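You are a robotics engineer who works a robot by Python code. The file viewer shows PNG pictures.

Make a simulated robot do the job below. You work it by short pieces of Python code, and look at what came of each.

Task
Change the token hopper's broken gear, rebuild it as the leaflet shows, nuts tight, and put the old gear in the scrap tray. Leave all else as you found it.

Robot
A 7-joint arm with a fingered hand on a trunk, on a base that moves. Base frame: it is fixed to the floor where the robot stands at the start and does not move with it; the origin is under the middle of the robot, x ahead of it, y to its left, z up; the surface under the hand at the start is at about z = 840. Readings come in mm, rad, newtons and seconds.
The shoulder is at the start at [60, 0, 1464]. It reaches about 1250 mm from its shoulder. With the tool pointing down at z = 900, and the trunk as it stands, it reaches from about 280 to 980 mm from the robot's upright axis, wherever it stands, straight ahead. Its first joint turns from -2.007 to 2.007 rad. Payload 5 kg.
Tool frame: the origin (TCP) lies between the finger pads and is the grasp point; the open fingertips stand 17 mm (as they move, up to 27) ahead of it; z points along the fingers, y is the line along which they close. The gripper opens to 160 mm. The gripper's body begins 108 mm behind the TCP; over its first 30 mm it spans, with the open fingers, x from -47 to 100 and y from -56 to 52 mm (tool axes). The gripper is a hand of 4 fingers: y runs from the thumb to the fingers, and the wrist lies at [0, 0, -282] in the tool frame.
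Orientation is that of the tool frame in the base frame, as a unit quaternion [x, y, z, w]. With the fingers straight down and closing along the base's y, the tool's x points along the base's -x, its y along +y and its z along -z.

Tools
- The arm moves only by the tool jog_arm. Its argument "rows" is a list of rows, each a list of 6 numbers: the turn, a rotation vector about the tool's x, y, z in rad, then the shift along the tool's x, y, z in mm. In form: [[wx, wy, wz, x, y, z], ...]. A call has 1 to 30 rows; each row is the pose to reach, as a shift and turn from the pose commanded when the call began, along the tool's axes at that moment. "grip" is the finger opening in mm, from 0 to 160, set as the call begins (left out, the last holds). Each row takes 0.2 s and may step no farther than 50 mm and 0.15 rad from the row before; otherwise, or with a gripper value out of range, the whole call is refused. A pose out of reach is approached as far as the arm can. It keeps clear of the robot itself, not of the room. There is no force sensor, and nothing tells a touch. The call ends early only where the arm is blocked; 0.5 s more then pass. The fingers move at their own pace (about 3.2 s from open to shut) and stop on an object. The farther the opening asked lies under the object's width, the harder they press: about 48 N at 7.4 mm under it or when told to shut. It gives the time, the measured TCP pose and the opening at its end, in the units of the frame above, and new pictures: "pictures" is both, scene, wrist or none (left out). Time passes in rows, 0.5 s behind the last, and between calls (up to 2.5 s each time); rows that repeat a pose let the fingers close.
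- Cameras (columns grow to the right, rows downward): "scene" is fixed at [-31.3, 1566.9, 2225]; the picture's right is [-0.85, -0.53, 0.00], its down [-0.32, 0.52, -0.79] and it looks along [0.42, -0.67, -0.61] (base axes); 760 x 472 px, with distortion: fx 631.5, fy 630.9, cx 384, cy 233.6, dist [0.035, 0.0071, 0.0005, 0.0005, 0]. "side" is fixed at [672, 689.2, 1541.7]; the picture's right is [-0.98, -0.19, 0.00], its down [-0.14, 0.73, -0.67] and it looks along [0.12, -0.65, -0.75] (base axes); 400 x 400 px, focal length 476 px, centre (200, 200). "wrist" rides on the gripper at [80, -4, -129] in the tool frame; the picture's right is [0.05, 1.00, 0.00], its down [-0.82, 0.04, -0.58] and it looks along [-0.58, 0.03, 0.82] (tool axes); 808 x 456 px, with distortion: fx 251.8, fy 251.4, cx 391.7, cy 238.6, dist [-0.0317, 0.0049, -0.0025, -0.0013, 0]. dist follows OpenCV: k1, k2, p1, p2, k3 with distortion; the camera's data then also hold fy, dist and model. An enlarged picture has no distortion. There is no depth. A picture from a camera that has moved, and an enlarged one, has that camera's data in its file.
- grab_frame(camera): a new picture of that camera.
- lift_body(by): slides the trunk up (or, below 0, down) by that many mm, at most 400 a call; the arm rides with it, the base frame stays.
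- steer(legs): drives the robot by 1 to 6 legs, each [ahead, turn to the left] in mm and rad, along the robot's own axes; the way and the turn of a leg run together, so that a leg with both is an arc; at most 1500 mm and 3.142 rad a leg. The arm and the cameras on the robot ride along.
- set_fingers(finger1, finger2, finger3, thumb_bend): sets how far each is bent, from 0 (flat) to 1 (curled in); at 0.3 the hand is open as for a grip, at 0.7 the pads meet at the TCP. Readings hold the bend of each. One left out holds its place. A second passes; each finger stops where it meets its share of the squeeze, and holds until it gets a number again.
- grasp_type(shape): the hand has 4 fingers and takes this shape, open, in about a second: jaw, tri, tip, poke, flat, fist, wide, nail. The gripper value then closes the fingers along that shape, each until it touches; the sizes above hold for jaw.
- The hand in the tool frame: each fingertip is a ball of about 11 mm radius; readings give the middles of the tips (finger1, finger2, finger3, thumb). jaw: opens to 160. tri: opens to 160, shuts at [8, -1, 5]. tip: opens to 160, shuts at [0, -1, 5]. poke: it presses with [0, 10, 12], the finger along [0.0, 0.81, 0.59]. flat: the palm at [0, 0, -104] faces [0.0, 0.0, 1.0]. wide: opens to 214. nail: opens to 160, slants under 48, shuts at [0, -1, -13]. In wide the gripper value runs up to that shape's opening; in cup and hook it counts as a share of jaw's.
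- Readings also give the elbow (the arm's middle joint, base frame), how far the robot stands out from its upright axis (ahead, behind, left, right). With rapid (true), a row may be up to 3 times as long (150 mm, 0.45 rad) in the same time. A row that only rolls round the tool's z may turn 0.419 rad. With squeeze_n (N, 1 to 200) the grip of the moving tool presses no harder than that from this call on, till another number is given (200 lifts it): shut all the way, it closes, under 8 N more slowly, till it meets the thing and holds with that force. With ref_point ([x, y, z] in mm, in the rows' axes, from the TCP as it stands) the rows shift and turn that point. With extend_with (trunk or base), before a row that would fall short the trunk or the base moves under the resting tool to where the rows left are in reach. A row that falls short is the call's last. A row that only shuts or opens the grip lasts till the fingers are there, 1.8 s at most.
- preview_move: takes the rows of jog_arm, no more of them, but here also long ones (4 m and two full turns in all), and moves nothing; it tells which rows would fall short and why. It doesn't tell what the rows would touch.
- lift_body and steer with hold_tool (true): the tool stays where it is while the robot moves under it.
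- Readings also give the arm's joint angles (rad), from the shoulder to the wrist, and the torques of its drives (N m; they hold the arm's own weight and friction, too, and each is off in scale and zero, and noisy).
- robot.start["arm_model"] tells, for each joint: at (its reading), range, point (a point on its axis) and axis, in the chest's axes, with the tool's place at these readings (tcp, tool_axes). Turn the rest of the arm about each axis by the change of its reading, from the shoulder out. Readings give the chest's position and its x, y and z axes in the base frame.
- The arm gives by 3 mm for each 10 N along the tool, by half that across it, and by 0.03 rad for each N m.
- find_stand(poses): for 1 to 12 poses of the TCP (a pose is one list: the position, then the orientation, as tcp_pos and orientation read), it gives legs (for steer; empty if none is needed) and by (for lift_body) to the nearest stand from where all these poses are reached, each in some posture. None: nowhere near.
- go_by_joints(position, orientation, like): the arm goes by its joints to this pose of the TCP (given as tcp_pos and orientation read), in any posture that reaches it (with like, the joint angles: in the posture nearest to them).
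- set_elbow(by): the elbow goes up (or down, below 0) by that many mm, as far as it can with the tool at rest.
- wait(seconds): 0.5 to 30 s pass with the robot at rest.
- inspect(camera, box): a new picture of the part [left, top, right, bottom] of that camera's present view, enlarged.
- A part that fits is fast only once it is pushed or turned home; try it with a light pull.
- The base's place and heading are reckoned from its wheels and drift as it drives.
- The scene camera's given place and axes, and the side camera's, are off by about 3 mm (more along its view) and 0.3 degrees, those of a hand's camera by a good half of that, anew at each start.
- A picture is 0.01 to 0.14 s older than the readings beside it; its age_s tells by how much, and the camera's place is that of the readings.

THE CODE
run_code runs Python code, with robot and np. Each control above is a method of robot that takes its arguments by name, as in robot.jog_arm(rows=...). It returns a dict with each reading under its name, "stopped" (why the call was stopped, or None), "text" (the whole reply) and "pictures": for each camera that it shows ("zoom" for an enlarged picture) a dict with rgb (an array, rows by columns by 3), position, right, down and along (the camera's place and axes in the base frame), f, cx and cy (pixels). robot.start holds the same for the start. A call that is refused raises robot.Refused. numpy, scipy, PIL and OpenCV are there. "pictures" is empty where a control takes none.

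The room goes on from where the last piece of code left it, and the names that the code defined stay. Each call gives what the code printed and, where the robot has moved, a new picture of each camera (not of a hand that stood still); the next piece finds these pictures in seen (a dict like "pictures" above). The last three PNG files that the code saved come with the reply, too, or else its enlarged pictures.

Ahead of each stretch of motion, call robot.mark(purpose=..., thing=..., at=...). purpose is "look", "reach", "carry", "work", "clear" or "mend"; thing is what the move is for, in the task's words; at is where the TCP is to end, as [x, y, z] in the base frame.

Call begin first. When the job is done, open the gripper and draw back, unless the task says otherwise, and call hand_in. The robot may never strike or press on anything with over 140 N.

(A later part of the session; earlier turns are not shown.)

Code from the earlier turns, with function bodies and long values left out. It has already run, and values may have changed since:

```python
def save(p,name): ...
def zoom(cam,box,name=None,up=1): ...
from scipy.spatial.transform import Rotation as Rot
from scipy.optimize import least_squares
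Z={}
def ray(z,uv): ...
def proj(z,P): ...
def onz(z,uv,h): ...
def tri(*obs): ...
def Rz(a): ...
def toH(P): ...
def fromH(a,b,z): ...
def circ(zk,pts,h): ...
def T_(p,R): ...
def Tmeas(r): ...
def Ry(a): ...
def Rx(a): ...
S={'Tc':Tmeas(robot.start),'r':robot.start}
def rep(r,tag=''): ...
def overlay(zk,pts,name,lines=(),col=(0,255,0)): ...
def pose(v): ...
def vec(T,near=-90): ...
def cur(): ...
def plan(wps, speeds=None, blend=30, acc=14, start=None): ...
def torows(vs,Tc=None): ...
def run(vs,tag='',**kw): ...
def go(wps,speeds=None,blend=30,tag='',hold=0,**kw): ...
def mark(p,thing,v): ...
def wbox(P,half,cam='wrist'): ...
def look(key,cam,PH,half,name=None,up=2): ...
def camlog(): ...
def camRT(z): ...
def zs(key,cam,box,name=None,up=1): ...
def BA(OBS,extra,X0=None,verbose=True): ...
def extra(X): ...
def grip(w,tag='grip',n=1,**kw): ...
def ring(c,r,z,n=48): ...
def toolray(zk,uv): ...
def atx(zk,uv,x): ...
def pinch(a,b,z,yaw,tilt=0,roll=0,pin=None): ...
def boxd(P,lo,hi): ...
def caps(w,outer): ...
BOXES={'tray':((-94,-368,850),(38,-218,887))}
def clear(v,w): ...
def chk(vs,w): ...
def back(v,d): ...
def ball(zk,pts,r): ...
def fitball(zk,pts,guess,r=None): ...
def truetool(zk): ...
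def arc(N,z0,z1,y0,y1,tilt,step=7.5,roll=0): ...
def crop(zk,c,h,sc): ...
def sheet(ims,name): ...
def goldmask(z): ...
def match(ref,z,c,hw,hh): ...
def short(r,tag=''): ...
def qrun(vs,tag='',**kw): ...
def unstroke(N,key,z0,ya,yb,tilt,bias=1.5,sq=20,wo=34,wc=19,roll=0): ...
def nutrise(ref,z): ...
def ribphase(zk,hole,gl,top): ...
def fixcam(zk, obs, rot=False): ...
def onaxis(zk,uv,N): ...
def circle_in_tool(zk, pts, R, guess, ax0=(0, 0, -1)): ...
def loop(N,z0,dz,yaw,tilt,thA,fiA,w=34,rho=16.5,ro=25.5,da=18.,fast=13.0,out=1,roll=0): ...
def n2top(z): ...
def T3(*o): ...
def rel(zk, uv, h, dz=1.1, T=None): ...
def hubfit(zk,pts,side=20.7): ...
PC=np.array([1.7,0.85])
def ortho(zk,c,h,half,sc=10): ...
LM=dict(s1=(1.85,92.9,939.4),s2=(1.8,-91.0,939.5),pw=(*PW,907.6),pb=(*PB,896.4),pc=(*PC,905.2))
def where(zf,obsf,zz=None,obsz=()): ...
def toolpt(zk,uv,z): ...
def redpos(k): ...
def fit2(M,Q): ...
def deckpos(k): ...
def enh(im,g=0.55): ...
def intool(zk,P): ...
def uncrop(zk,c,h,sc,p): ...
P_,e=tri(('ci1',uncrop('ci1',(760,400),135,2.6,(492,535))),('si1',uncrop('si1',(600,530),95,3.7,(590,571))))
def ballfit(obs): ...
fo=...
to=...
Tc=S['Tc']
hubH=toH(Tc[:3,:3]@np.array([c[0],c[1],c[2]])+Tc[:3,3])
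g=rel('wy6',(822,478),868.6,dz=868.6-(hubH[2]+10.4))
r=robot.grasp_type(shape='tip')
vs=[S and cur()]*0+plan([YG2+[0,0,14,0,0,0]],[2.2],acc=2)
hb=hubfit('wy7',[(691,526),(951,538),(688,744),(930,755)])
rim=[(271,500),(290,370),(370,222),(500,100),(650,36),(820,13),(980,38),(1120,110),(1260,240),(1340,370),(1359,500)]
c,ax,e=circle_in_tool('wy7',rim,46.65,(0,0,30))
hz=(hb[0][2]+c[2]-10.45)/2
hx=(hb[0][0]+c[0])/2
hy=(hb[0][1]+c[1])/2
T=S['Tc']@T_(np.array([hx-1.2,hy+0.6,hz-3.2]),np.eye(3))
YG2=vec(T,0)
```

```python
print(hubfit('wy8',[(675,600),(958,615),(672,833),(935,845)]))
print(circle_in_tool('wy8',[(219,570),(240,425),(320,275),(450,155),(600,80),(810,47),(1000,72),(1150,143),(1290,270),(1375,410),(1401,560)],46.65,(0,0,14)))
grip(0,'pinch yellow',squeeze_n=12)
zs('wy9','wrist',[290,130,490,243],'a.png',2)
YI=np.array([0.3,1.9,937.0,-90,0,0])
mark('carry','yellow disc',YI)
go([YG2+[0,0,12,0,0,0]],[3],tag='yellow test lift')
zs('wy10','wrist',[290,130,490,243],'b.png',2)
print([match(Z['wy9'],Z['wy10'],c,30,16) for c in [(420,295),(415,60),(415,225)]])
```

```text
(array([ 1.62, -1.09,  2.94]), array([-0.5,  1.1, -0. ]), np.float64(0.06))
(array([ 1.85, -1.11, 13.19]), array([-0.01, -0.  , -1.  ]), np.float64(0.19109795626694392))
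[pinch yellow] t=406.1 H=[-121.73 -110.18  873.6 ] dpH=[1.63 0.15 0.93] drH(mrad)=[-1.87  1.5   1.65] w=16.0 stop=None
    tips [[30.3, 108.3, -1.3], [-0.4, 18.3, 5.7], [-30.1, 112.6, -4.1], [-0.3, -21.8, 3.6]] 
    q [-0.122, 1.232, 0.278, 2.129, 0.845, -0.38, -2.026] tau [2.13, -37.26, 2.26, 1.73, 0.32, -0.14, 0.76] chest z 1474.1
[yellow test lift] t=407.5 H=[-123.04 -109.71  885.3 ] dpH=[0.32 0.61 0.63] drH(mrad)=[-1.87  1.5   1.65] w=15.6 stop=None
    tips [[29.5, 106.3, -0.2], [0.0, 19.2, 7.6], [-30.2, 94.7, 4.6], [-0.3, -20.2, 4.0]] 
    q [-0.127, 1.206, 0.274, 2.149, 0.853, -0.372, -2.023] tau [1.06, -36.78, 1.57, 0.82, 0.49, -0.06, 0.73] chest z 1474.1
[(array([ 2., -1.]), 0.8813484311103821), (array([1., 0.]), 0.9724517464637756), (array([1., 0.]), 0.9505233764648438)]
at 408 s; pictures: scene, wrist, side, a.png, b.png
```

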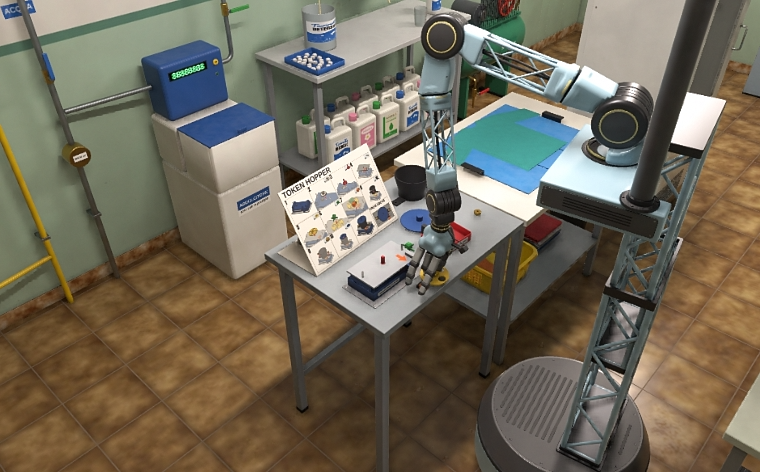

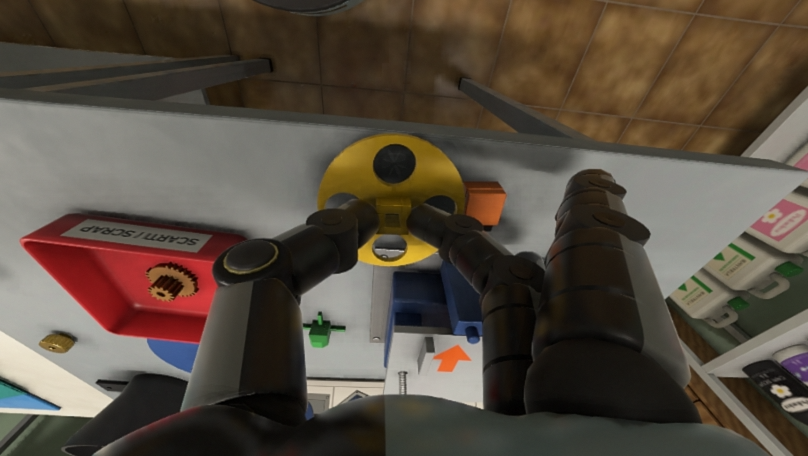

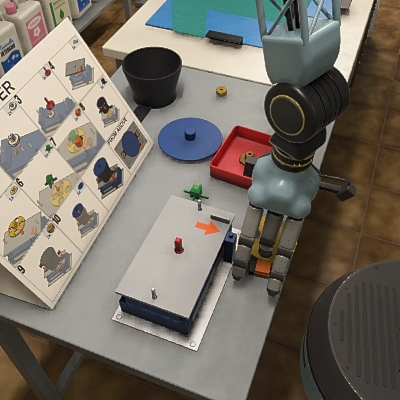

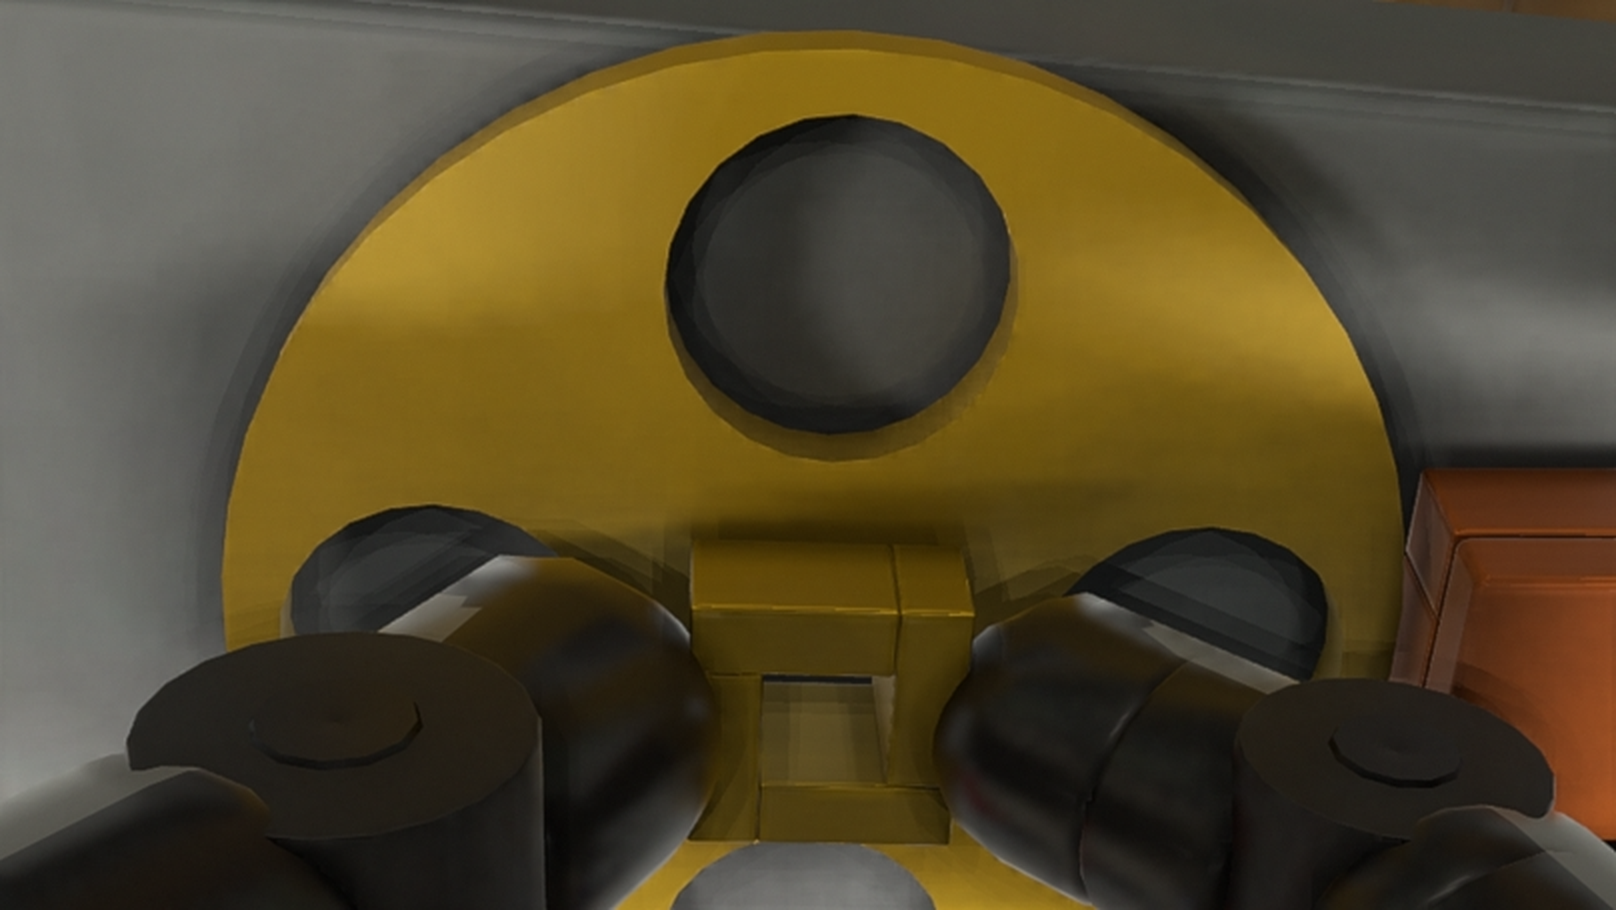

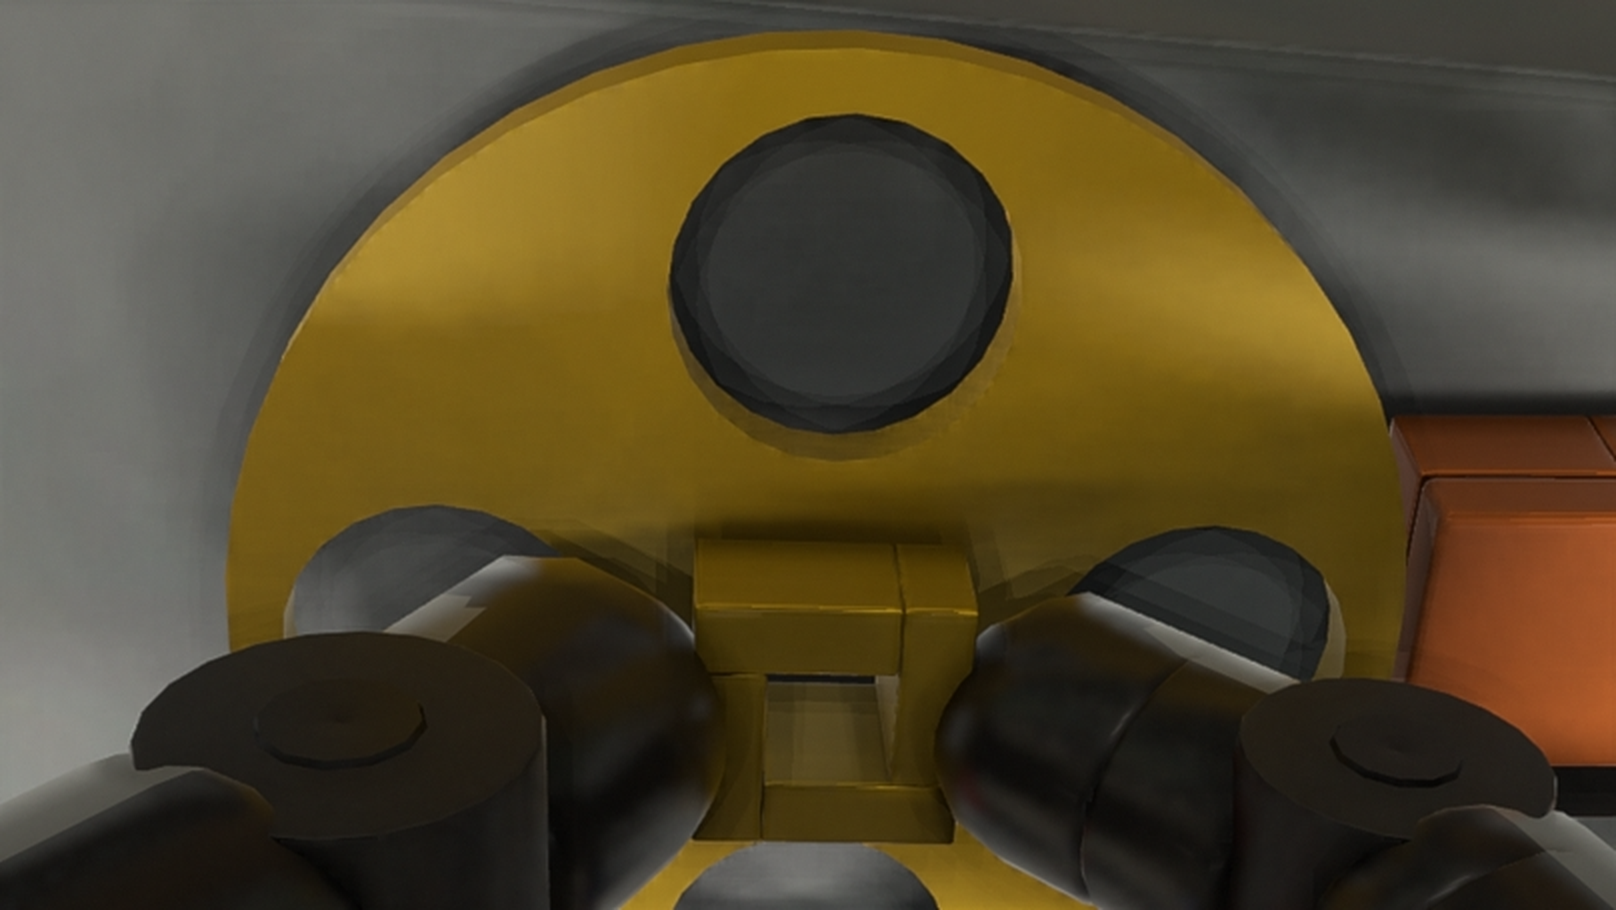

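```python
hb=hubfit('wy10',[(693,605),(977,613),(692,839),(953,843)]); print(hb)
RIM10=[(226,580),(247,435),(325,290),(455,160),(605,83),(820,48),(1005,73),(1155,141),(1295,264),(1380,400),(1407,550)]
c,ax,e=circle_in_tool('wy10',RIM10,46.65,(0,0,14)); print(c,ax,e)
print([np.round(toolpt('wy10',p,13.2),1) for p in [(845,287),(436,505),(1210,526)]])
# disc frame in the tool frame
def discT(c,ax,ang):
    z=-np.array(ax)/np.linalg.norm(ax); x=np.array([np.cos(ang),np.sin(ang),0.]); x-=z*(x@z); x/=np.linalg.norm(x)
    return T_(np.array(c),np.c_[x,np.cross(z,x),z])
DT=discT(c,ax,np.radians(hb[1][2]))
def holdpose(a,b,z,yaw,DT): return vec(pose((a,b,z,yaw,0,0))@np.linalg.inv(DT),yaw)
YI=holdpose(1.3,1.2,923-0.8,0,DT); print(YI)
```

```text
(array([1.52, 0.36, 2.98]), array([ 1.5,  0.9, -0.5]), np.float64(0.08))
[ 1.7  -0.37 12.99] [ 0.    0.01 -1.  ] 0.22036384815577748
[array([32.2, -0.1, 13.2]), array([ 13.7, -30.2,  13.2]), array([15. , 28.9, 13.2])]
[  3.01   1.37 935.19  -0.5    0.05  -0.82]
at 408 s; pictures: none, as the robot has not moved
```

```python
def discfit(zk,rim,top,base,hole):
    def hit(R,c,p,h):
        o,d=toolray(zk,p); o=R.T@(o-c); d=R.T@d; return (o+d*(h-o[2])/d[2])[:2]
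    sq=np.array([[1,-1],[1,1],[-1,-1],[-1,1]])*10.35
    def res(x):
        R=Rot.from_rotvec(x[3:6]).as_matrix(); c=x[:3]; r=[]
        r+=[np.linalg.norm(hit(R,c,p,0))-46.65 for p in rim]
        for p,s in zip(top,sq): r+=list(hit(R,c,p,-x[6])-s)
        for p,s in zip(base,sq): r+=list(hit(R,c,p,0)-s)
        r+=[np.linalg.norm(hit(R,c,p,0)-[x[7],0])-x[8] for p in hole]
        return np.r_[r,(x[6]-10.6)*1.0,(x[7]-29.7)*.5]
    s=least_squares(res,[1,0,13,0,0,0,10.5,29.6,12.2]); print(zk,np.round(s.x[:3],2),np.round(np.degrees(s.x[3:6]),2),np.round(s.x[6:],2),np.abs(s.fun).max().round(2))
    return T_(s.x[:3],Rot.from_rotvec(s.x[3:6]).as_matrix())
discfit('wy8',[(219,570),(240,425),(320,275),(450,155),(600,80),(810,47),(1000,72),(1150,143),(1290,270),(1375,410),(1401,560)],[(675,600),(958,615),(672,833),(935,845)],[(683,536),(950,548)],[(653,287),(1006,280),(833,113),(830,460)])
DT=discfit('wy10',RIM10,[(693,605),(977,613),(692,839),(953,843)],[(696,540),(966,546)],[(668,290),(1021,280),(848,114),(840,460)])
YI=holdpose(1.3,1.2,923-0.8,0,DT); print(YI)
```

```text
wy8 [ 1.86 -1.11 13.38] [-0.05  1.07 -0.06] [10.54 29.75 12.61] 0.2
wy10 [ 1.8  -0.15 13.28] [2.38 0.75 0.04] [10.57 29.81 12.6 ] 0.38
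[  2.93   0.8  935.49   0.03  -0.76  -2.38]
at 408 s; pictures: none, as the robot has not moved
```

```python
mark('carry','yellow disc',YI)
v1=np.r_[YG2[0]+6,YG2[1]+2,972,YI[3:]]
vs=plan([v1,YI+[0,0,36.5,0,0,0],YI+[0,0,32,0,0,0]],[15,18,5],blend=[22,4],acc=6)
chk(vs,16); print(len(vs))
run(vs,'yellow over shaft')
zs('wy11','wrist',[290,130,490,243],'a.png',2); zs('wy11f','wrist',[0,0,808,456],'b.png',2)
look('cy11','scene',(0,0,945),22,'c.png',2)
print([match(Z['wy10'],Z['wy11'],c,30,16) for c in [(420,295),(415,400)]])
```

```text
17 rows; clearance bowl,deck,orange,rib,leaflet,table,boxes [1009.    23.6    5.9   28.5  165.6   22.1   25. ] [ 0  2  0 10 16  0 16]
17
[yellow over shaft] t=411.4 H=[  2.73   0.02 968.9 ] dpH=[-0.2  -0.78  1.41] drH(mrad)=[-0.05 -0.89 -5.84] w=15.6 stop=None
    tips [[29.5, 106.3, -0.2], [-0.6, 17.8, 6.7], [-30.2, 94.7, 4.6], [-0.3, -20.2, 4.0]] 
    q [-0.679, 1.077, -0.318, 1.854, 1.025, 0.354, -1.841] tau [1.91, -42.04, -8.04, -5.25, 0.61, -0.09, 0.74] chest z 1470.3
[(array([-20.,  -1.]), 0.9148613810539246), (array([-28., -89.]), 0.7811834812164307)]
at 411 s; pictures: scene, wrist, side, a.png, b.png, c.png
```

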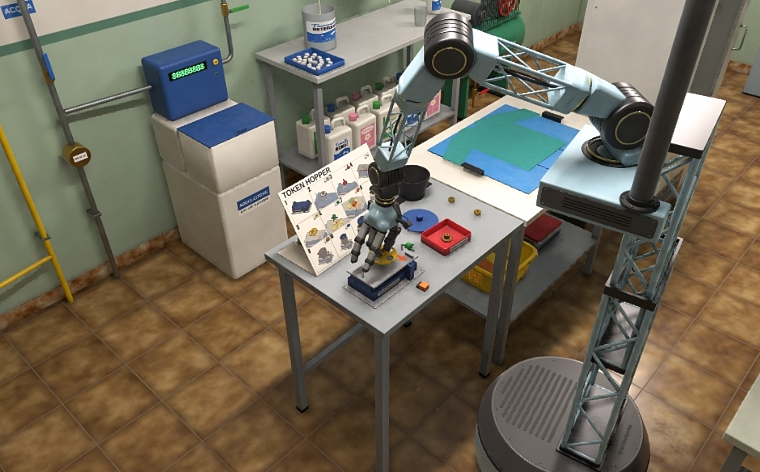

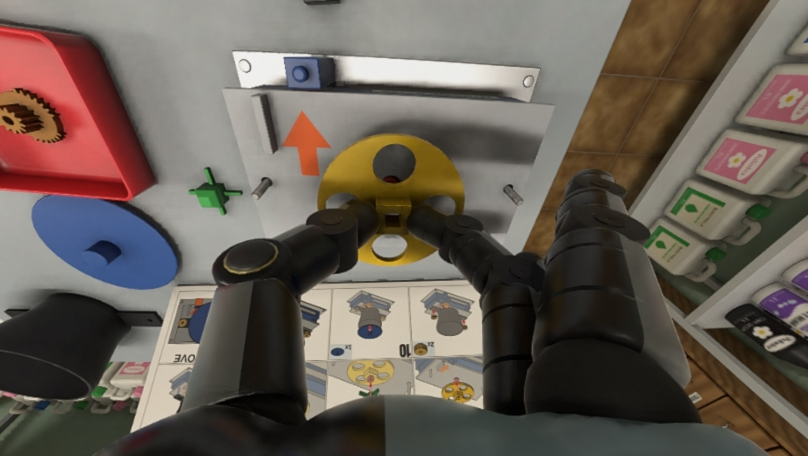

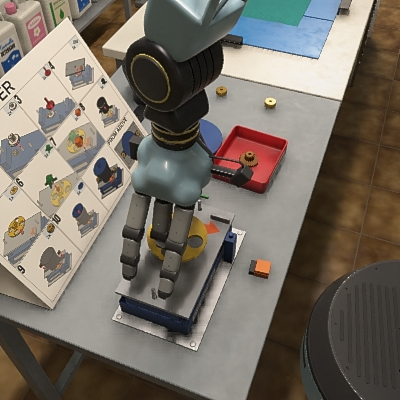

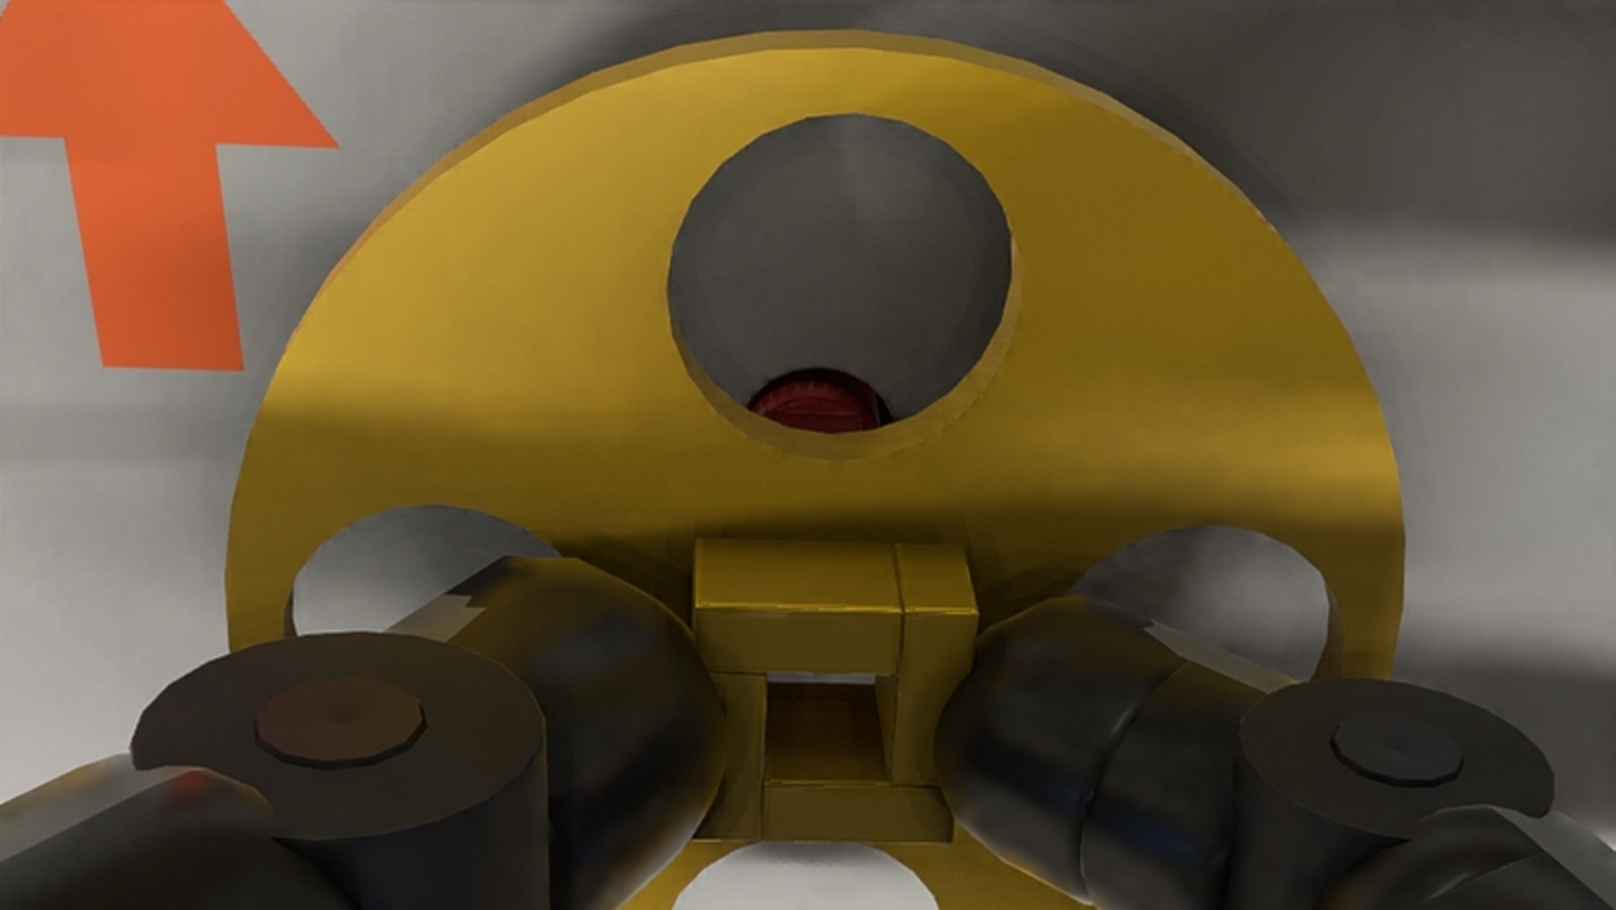

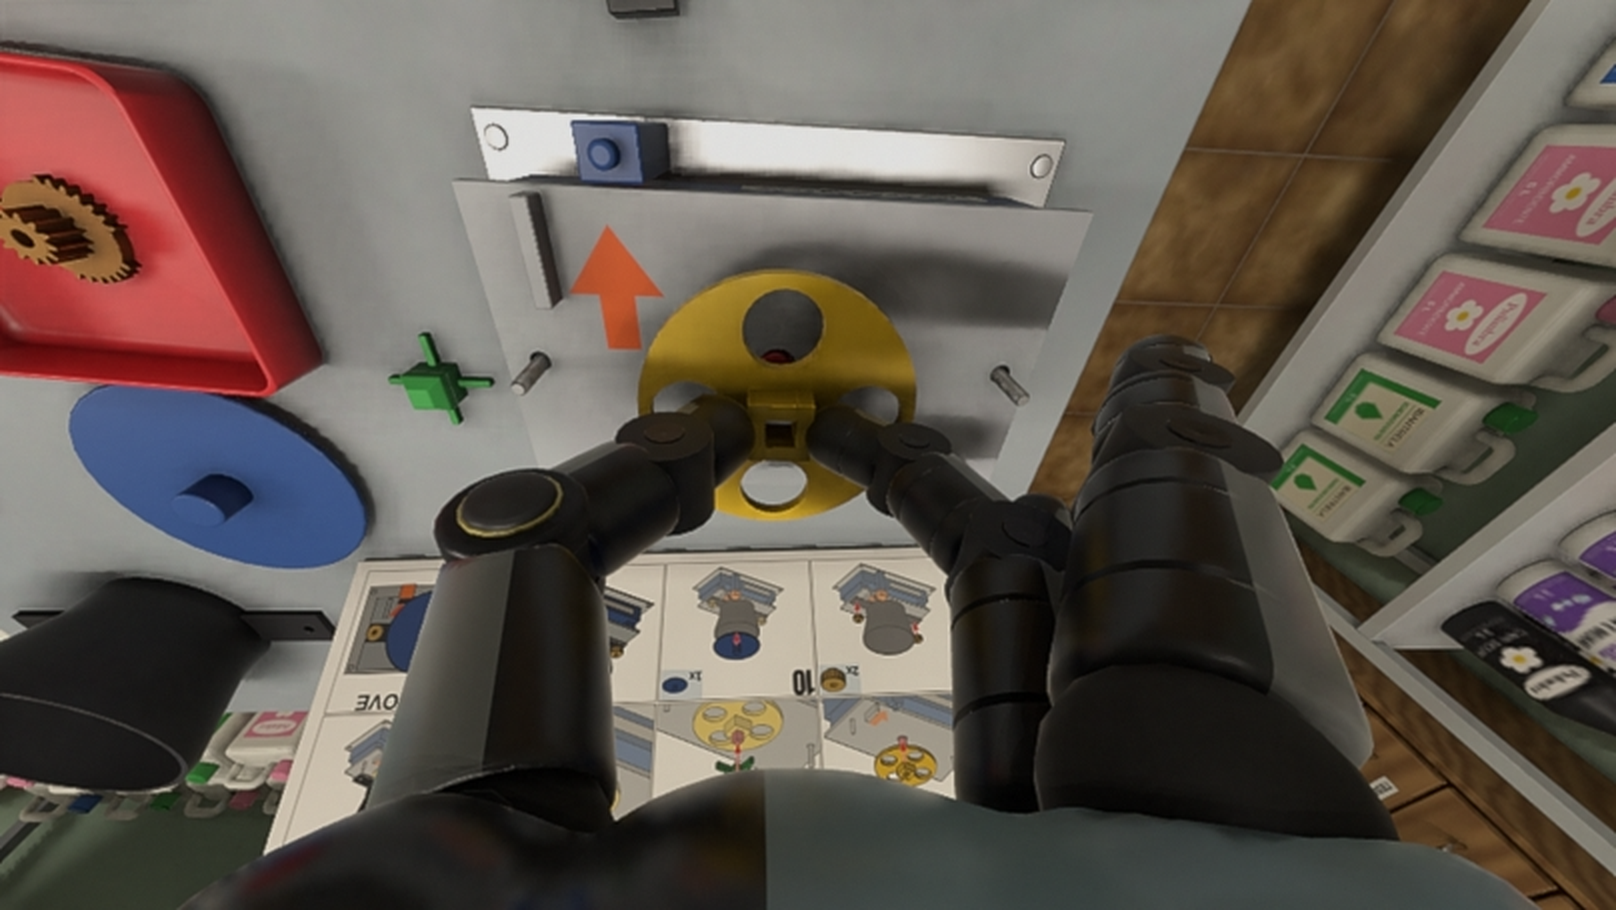

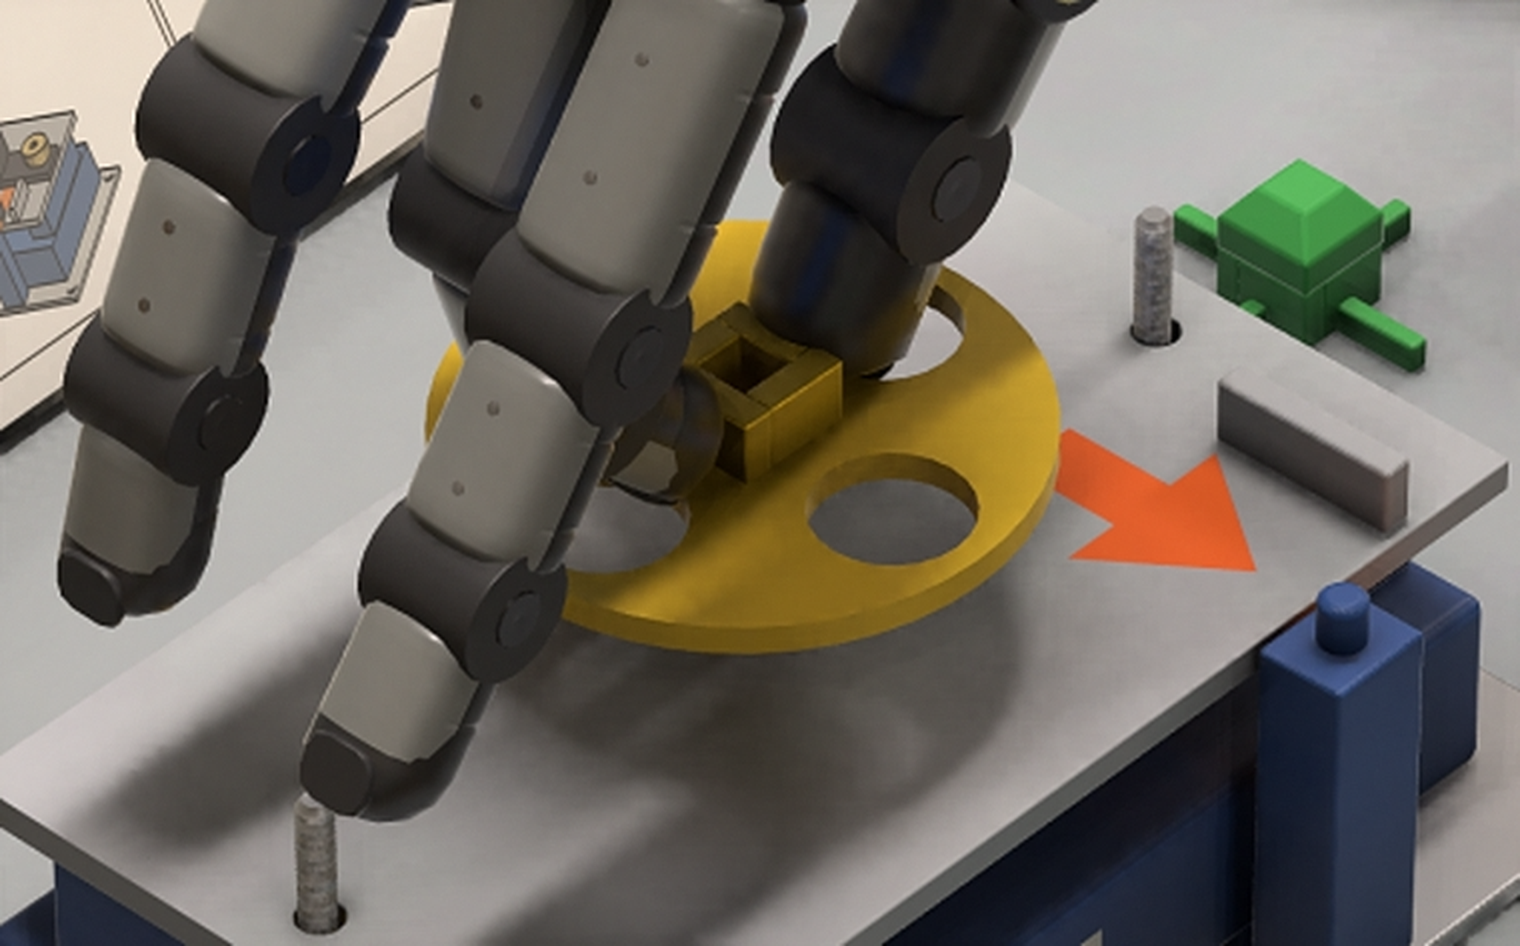

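```python
off=where('wy11f',[('s1',(1023,399)),('s2',(517,388)),('scrB',(1041,166)),('scrC',(496,137))])
D=truetool('wy11f')@DT; print('disc',np.round(vec(D,0),2))
print('hub corners scene',[np.round(toH(onz('cy11',p,vec(D,0)[2]+10.55)),1) for p in [(744,428),(841,361),(742,302)]])
print(fixcam('wr14',[(LM['pb'],(1402,388)),(LM['pw'],(1163,416))]))
sq=[toH(onz('wr14',p,943.7)) for p in [(803,507),(900,510),(798,596),(894,600)]]; print(np.round(sq,2),np.mean(sq,0))
print('shaft yaw',np.degrees(np.arctan2(-(sq[1]-sq[0]+sq[3]-sq[2])[0],(sq[1]-sq[0]+sq[3]-sq[2])[1])),np.degrees(np.arctan2((sq[2]-sq[0]+sq[3]-sq[1])[1],(sq[2]-sq[0]+sq[3]-sq[1])[0])))
print('shaft after deck',onaxis('cwd12',(751,473),PC), T3(('cwd12',(751,473)),('wd12',(770,484))))
```

```text
true [  4.24  -0.17 968.53  -0.29  -0.95  -2.43] off [ 1.31 -0.97  1.04 -0.31 -0.19 -0.04] res px 1.0
disc [  2.66   0.25 955.23  -0.31  -0.19  -0.04]
hub corners scene [array([ -8.4,  12.3, 965.8]), array([ -8.4,  -8.8, 965.8]), array([ 11.7,  -9.1, 965.8])]
(array([ 0.4 , -0.06, -0.43, -0.2 , -0.13, -0.2 ]), np.float64(1.137897544633688))
[[ -2.73  -3.02 943.7 ]
 [ -2.87   5.62 943.7 ]
 [  6.11  -3.08 943.7 ]
 [  6.09   5.73 943.7 ]] [  1.65   1.31 943.7 ]
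shaft yaw 0.5381059424683361 0.1758633726106168
shaft after deck [  1.65   0.8  944.52] (array([  2.4,   0.1, 943.6]), np.float64(0.1))
at 411 s; pictures: none, as the robot has not moved
```

```python
print(np.round(cur(),2), YI)
print(np.round(DT,3))
print([k for k in Z.keys()][-40:])
```

```text
[  2.93   0.8  967.49   0.03  -0.76  -2.38] [  2.93   0.8  935.49   0.03  -0.76  -2.38]
[[ 1.   -0.    0.01  1.8 ]
 [ 0.    1.   -0.04 -0.15]
 [-0.01  0.04  1.   13.28]
 [ 0.    0.    0.    1.  ]]
['wr7', 'ci4', 'wr8', 'wr9', 'wr10', 'wr10f', 'cr10', 'wr11', 'wr11f', 'cwr11', 'wr12', 'wr13', 'cr13', 'wr14', 'wd8', 'cgear2', 'sgear2', 'wd9', 'wd9e', 'cd9', 'sd9', 'wd10', 'wd10e', 'cwd10', 'swd10', 'wd11', 'wd12', 'wd12e', 'cwd12', 'swd12', 'wy6', 'cy6', 'sy6', 'wy7', 'wy8', 'wy9', 'wy10', 'wy11', 'wy11f', 'cy11']
at 411 s; pictures: none, as the robot has not moved
```

```python
BOXES.pop('deckP',None)
YI=np.array(YI)+[-0.8,0.55,0,0.6,0,0]
mark('carry','yellow disc',YI)
go([YI+[0,0,29.5,0,0,0],YI+[0,0,24,0,0,0]],[2,2],blend=1,tag='y-enter')
zs('wy12','wrist',[290,130,490,243],'a.png',2)
look('cy12','scene',(1.7,0.85,945),60,'b.png',2)
zs('wy11','wrist',[290,130,490,243]) if False else None
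print(match(Z['wy11'],Z['wy12'],(412,370),70,60))
```

```text
[y-enter] t=412.6 H=[  2.27   1.87 960.6 ] dpH=[0.15 0.52 1.11] drH(mrad)=[ 2.05 -2.88 -6.2 ] w=15.6 stop=None
    tips [[29.5, 106.3, -0.2], [-0.6, 17.8, 6.7], [-30.2, 94.7, 4.6], [-0.3, -20.2, 4.0]] 
    q [-0.672, 1.089, -0.309, 1.845, 1.023, 0.346, -1.848] tau [1.83, -42.14, -7.89, -5.87, 0.62, -0.1, 0.69] chest z 1470.4
(array([0., 0.]), 0.9255087375640869)
at 413 s; pictures: scene, wrist, side, a.png, b.png
```

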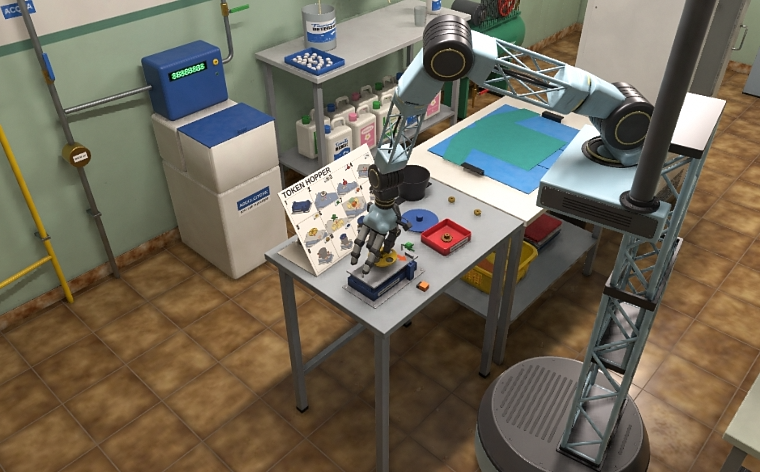

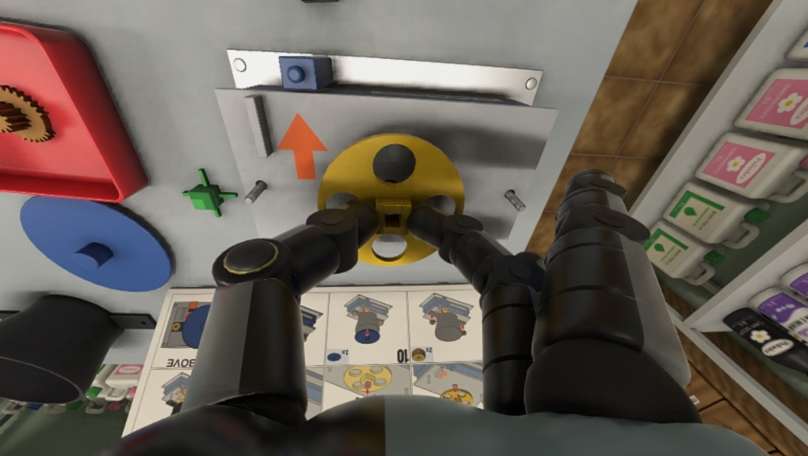

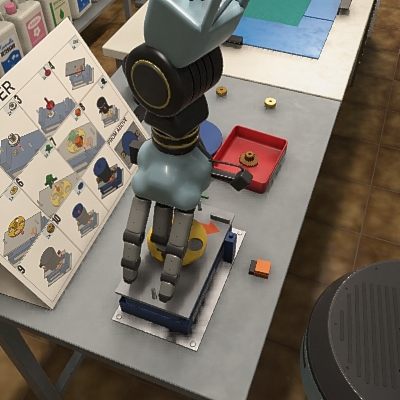

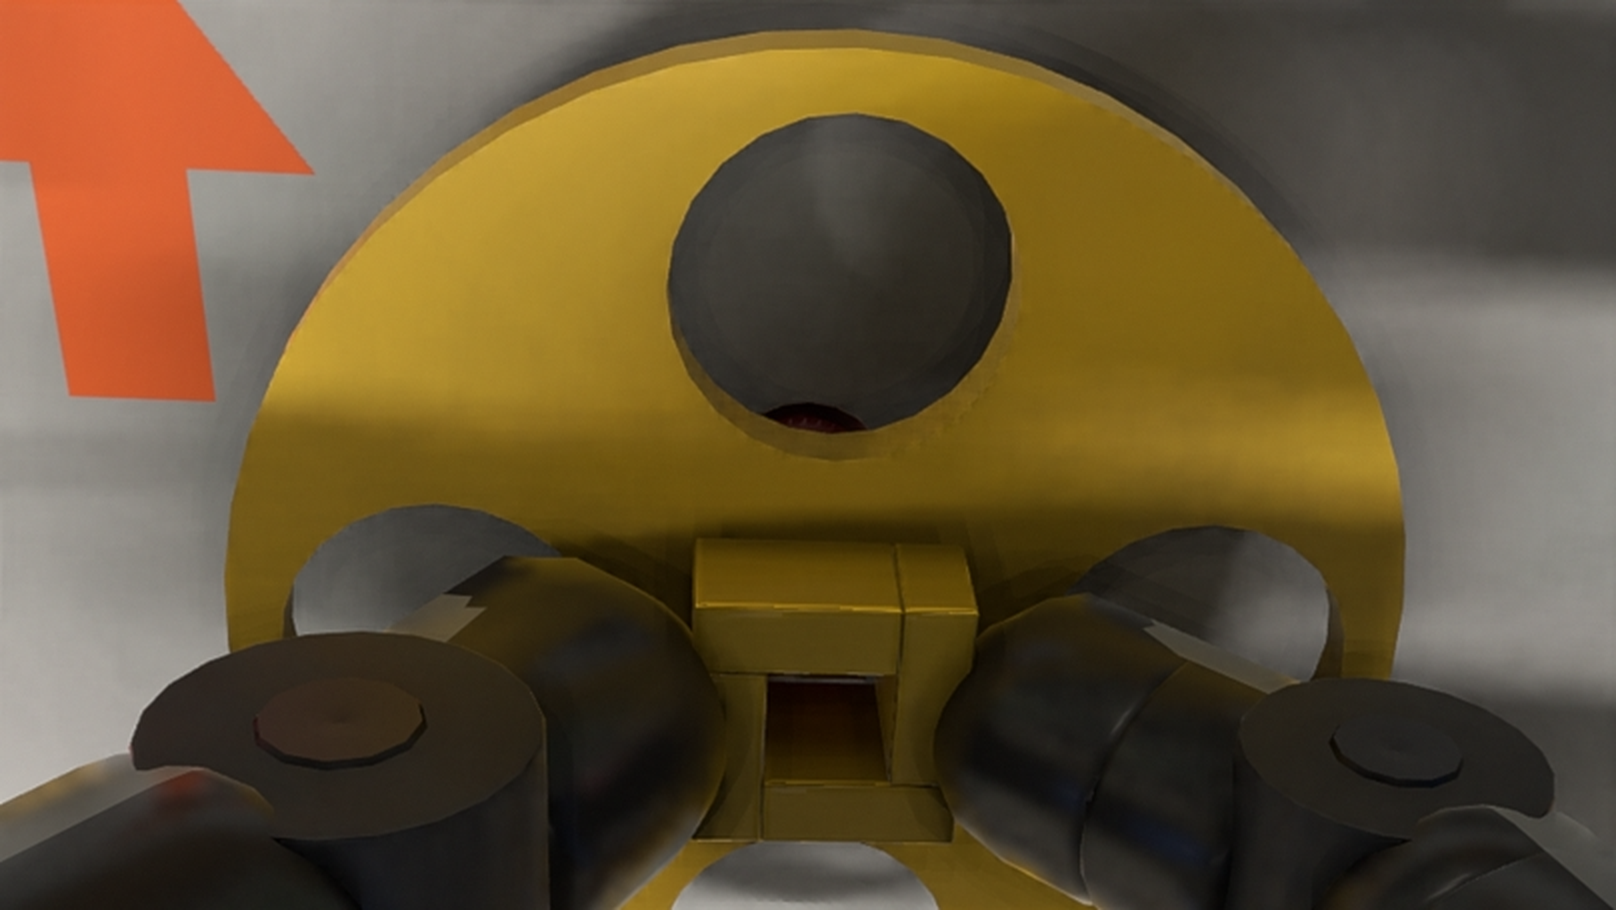

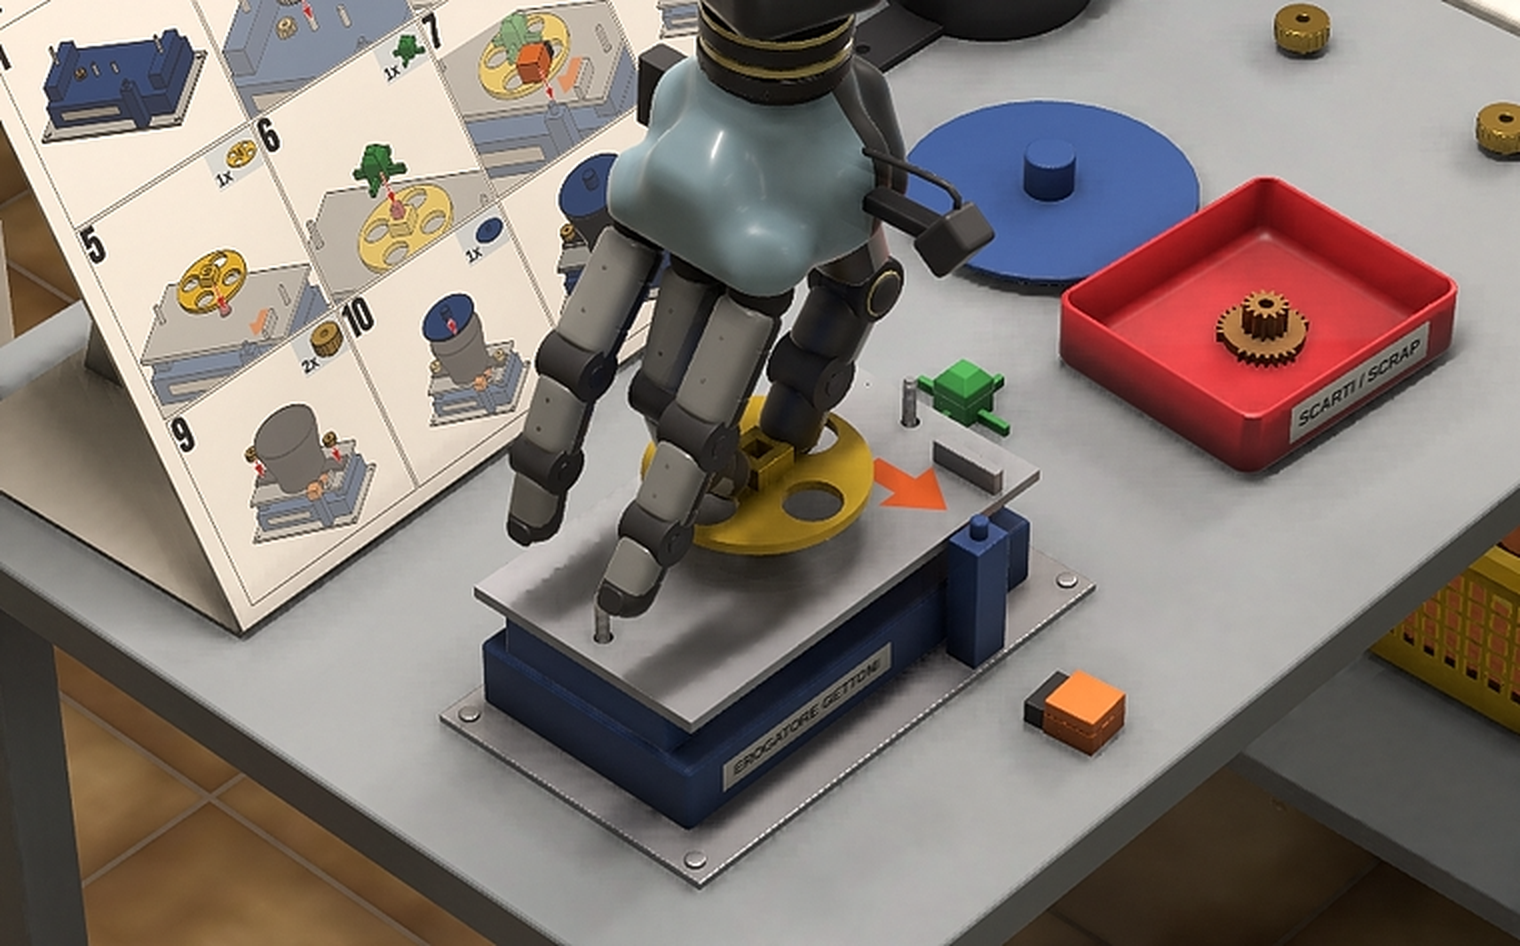

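```python
go([YI+[0,0,5,0,0,0],YI+[0,0,-0.6,0,0,0]],[5,2],blend=1,tag='y-seat')
zs('wy13','wrist',[290,130,490,243],'a.png',2)
look('cy13','scene',(1.7,0.85,930),40,'b.png',2)
print(match(Z['wy11'],Z['wy13'],(412,370),70,60))
overlay('cy13',[],'b.png',lines=[ring((1.7,0.85),46.65,923),ring((1.7,0.85),46.65,917.6)])
```

```text
[y-seat] t=414.2 H=[  4.55   2.2  936.2 ] dpH=[2.43 0.85 1.31] drH(mrad)=[-0.17 -1.26  1.79] w=15.6 stop=None
    tips [[29.5, 106.3, -0.2], [0.2, 18.3, 6.4], [-30.2, 94.7, 4.6], [-0.3, -20.2, 4.0]] 
    q [-0.646, 1.129, -0.274, 1.819, 1.025, 0.316, -1.866] tau [1.67, -40.1, -7.11, -5.58, 0.61, -0.16, 0.77] chest z 1470.5
(array([-1.,  0.]), 0.5711233019828796)
at 414 s; pictures: scene, wrist, side, a.png, b.png
```

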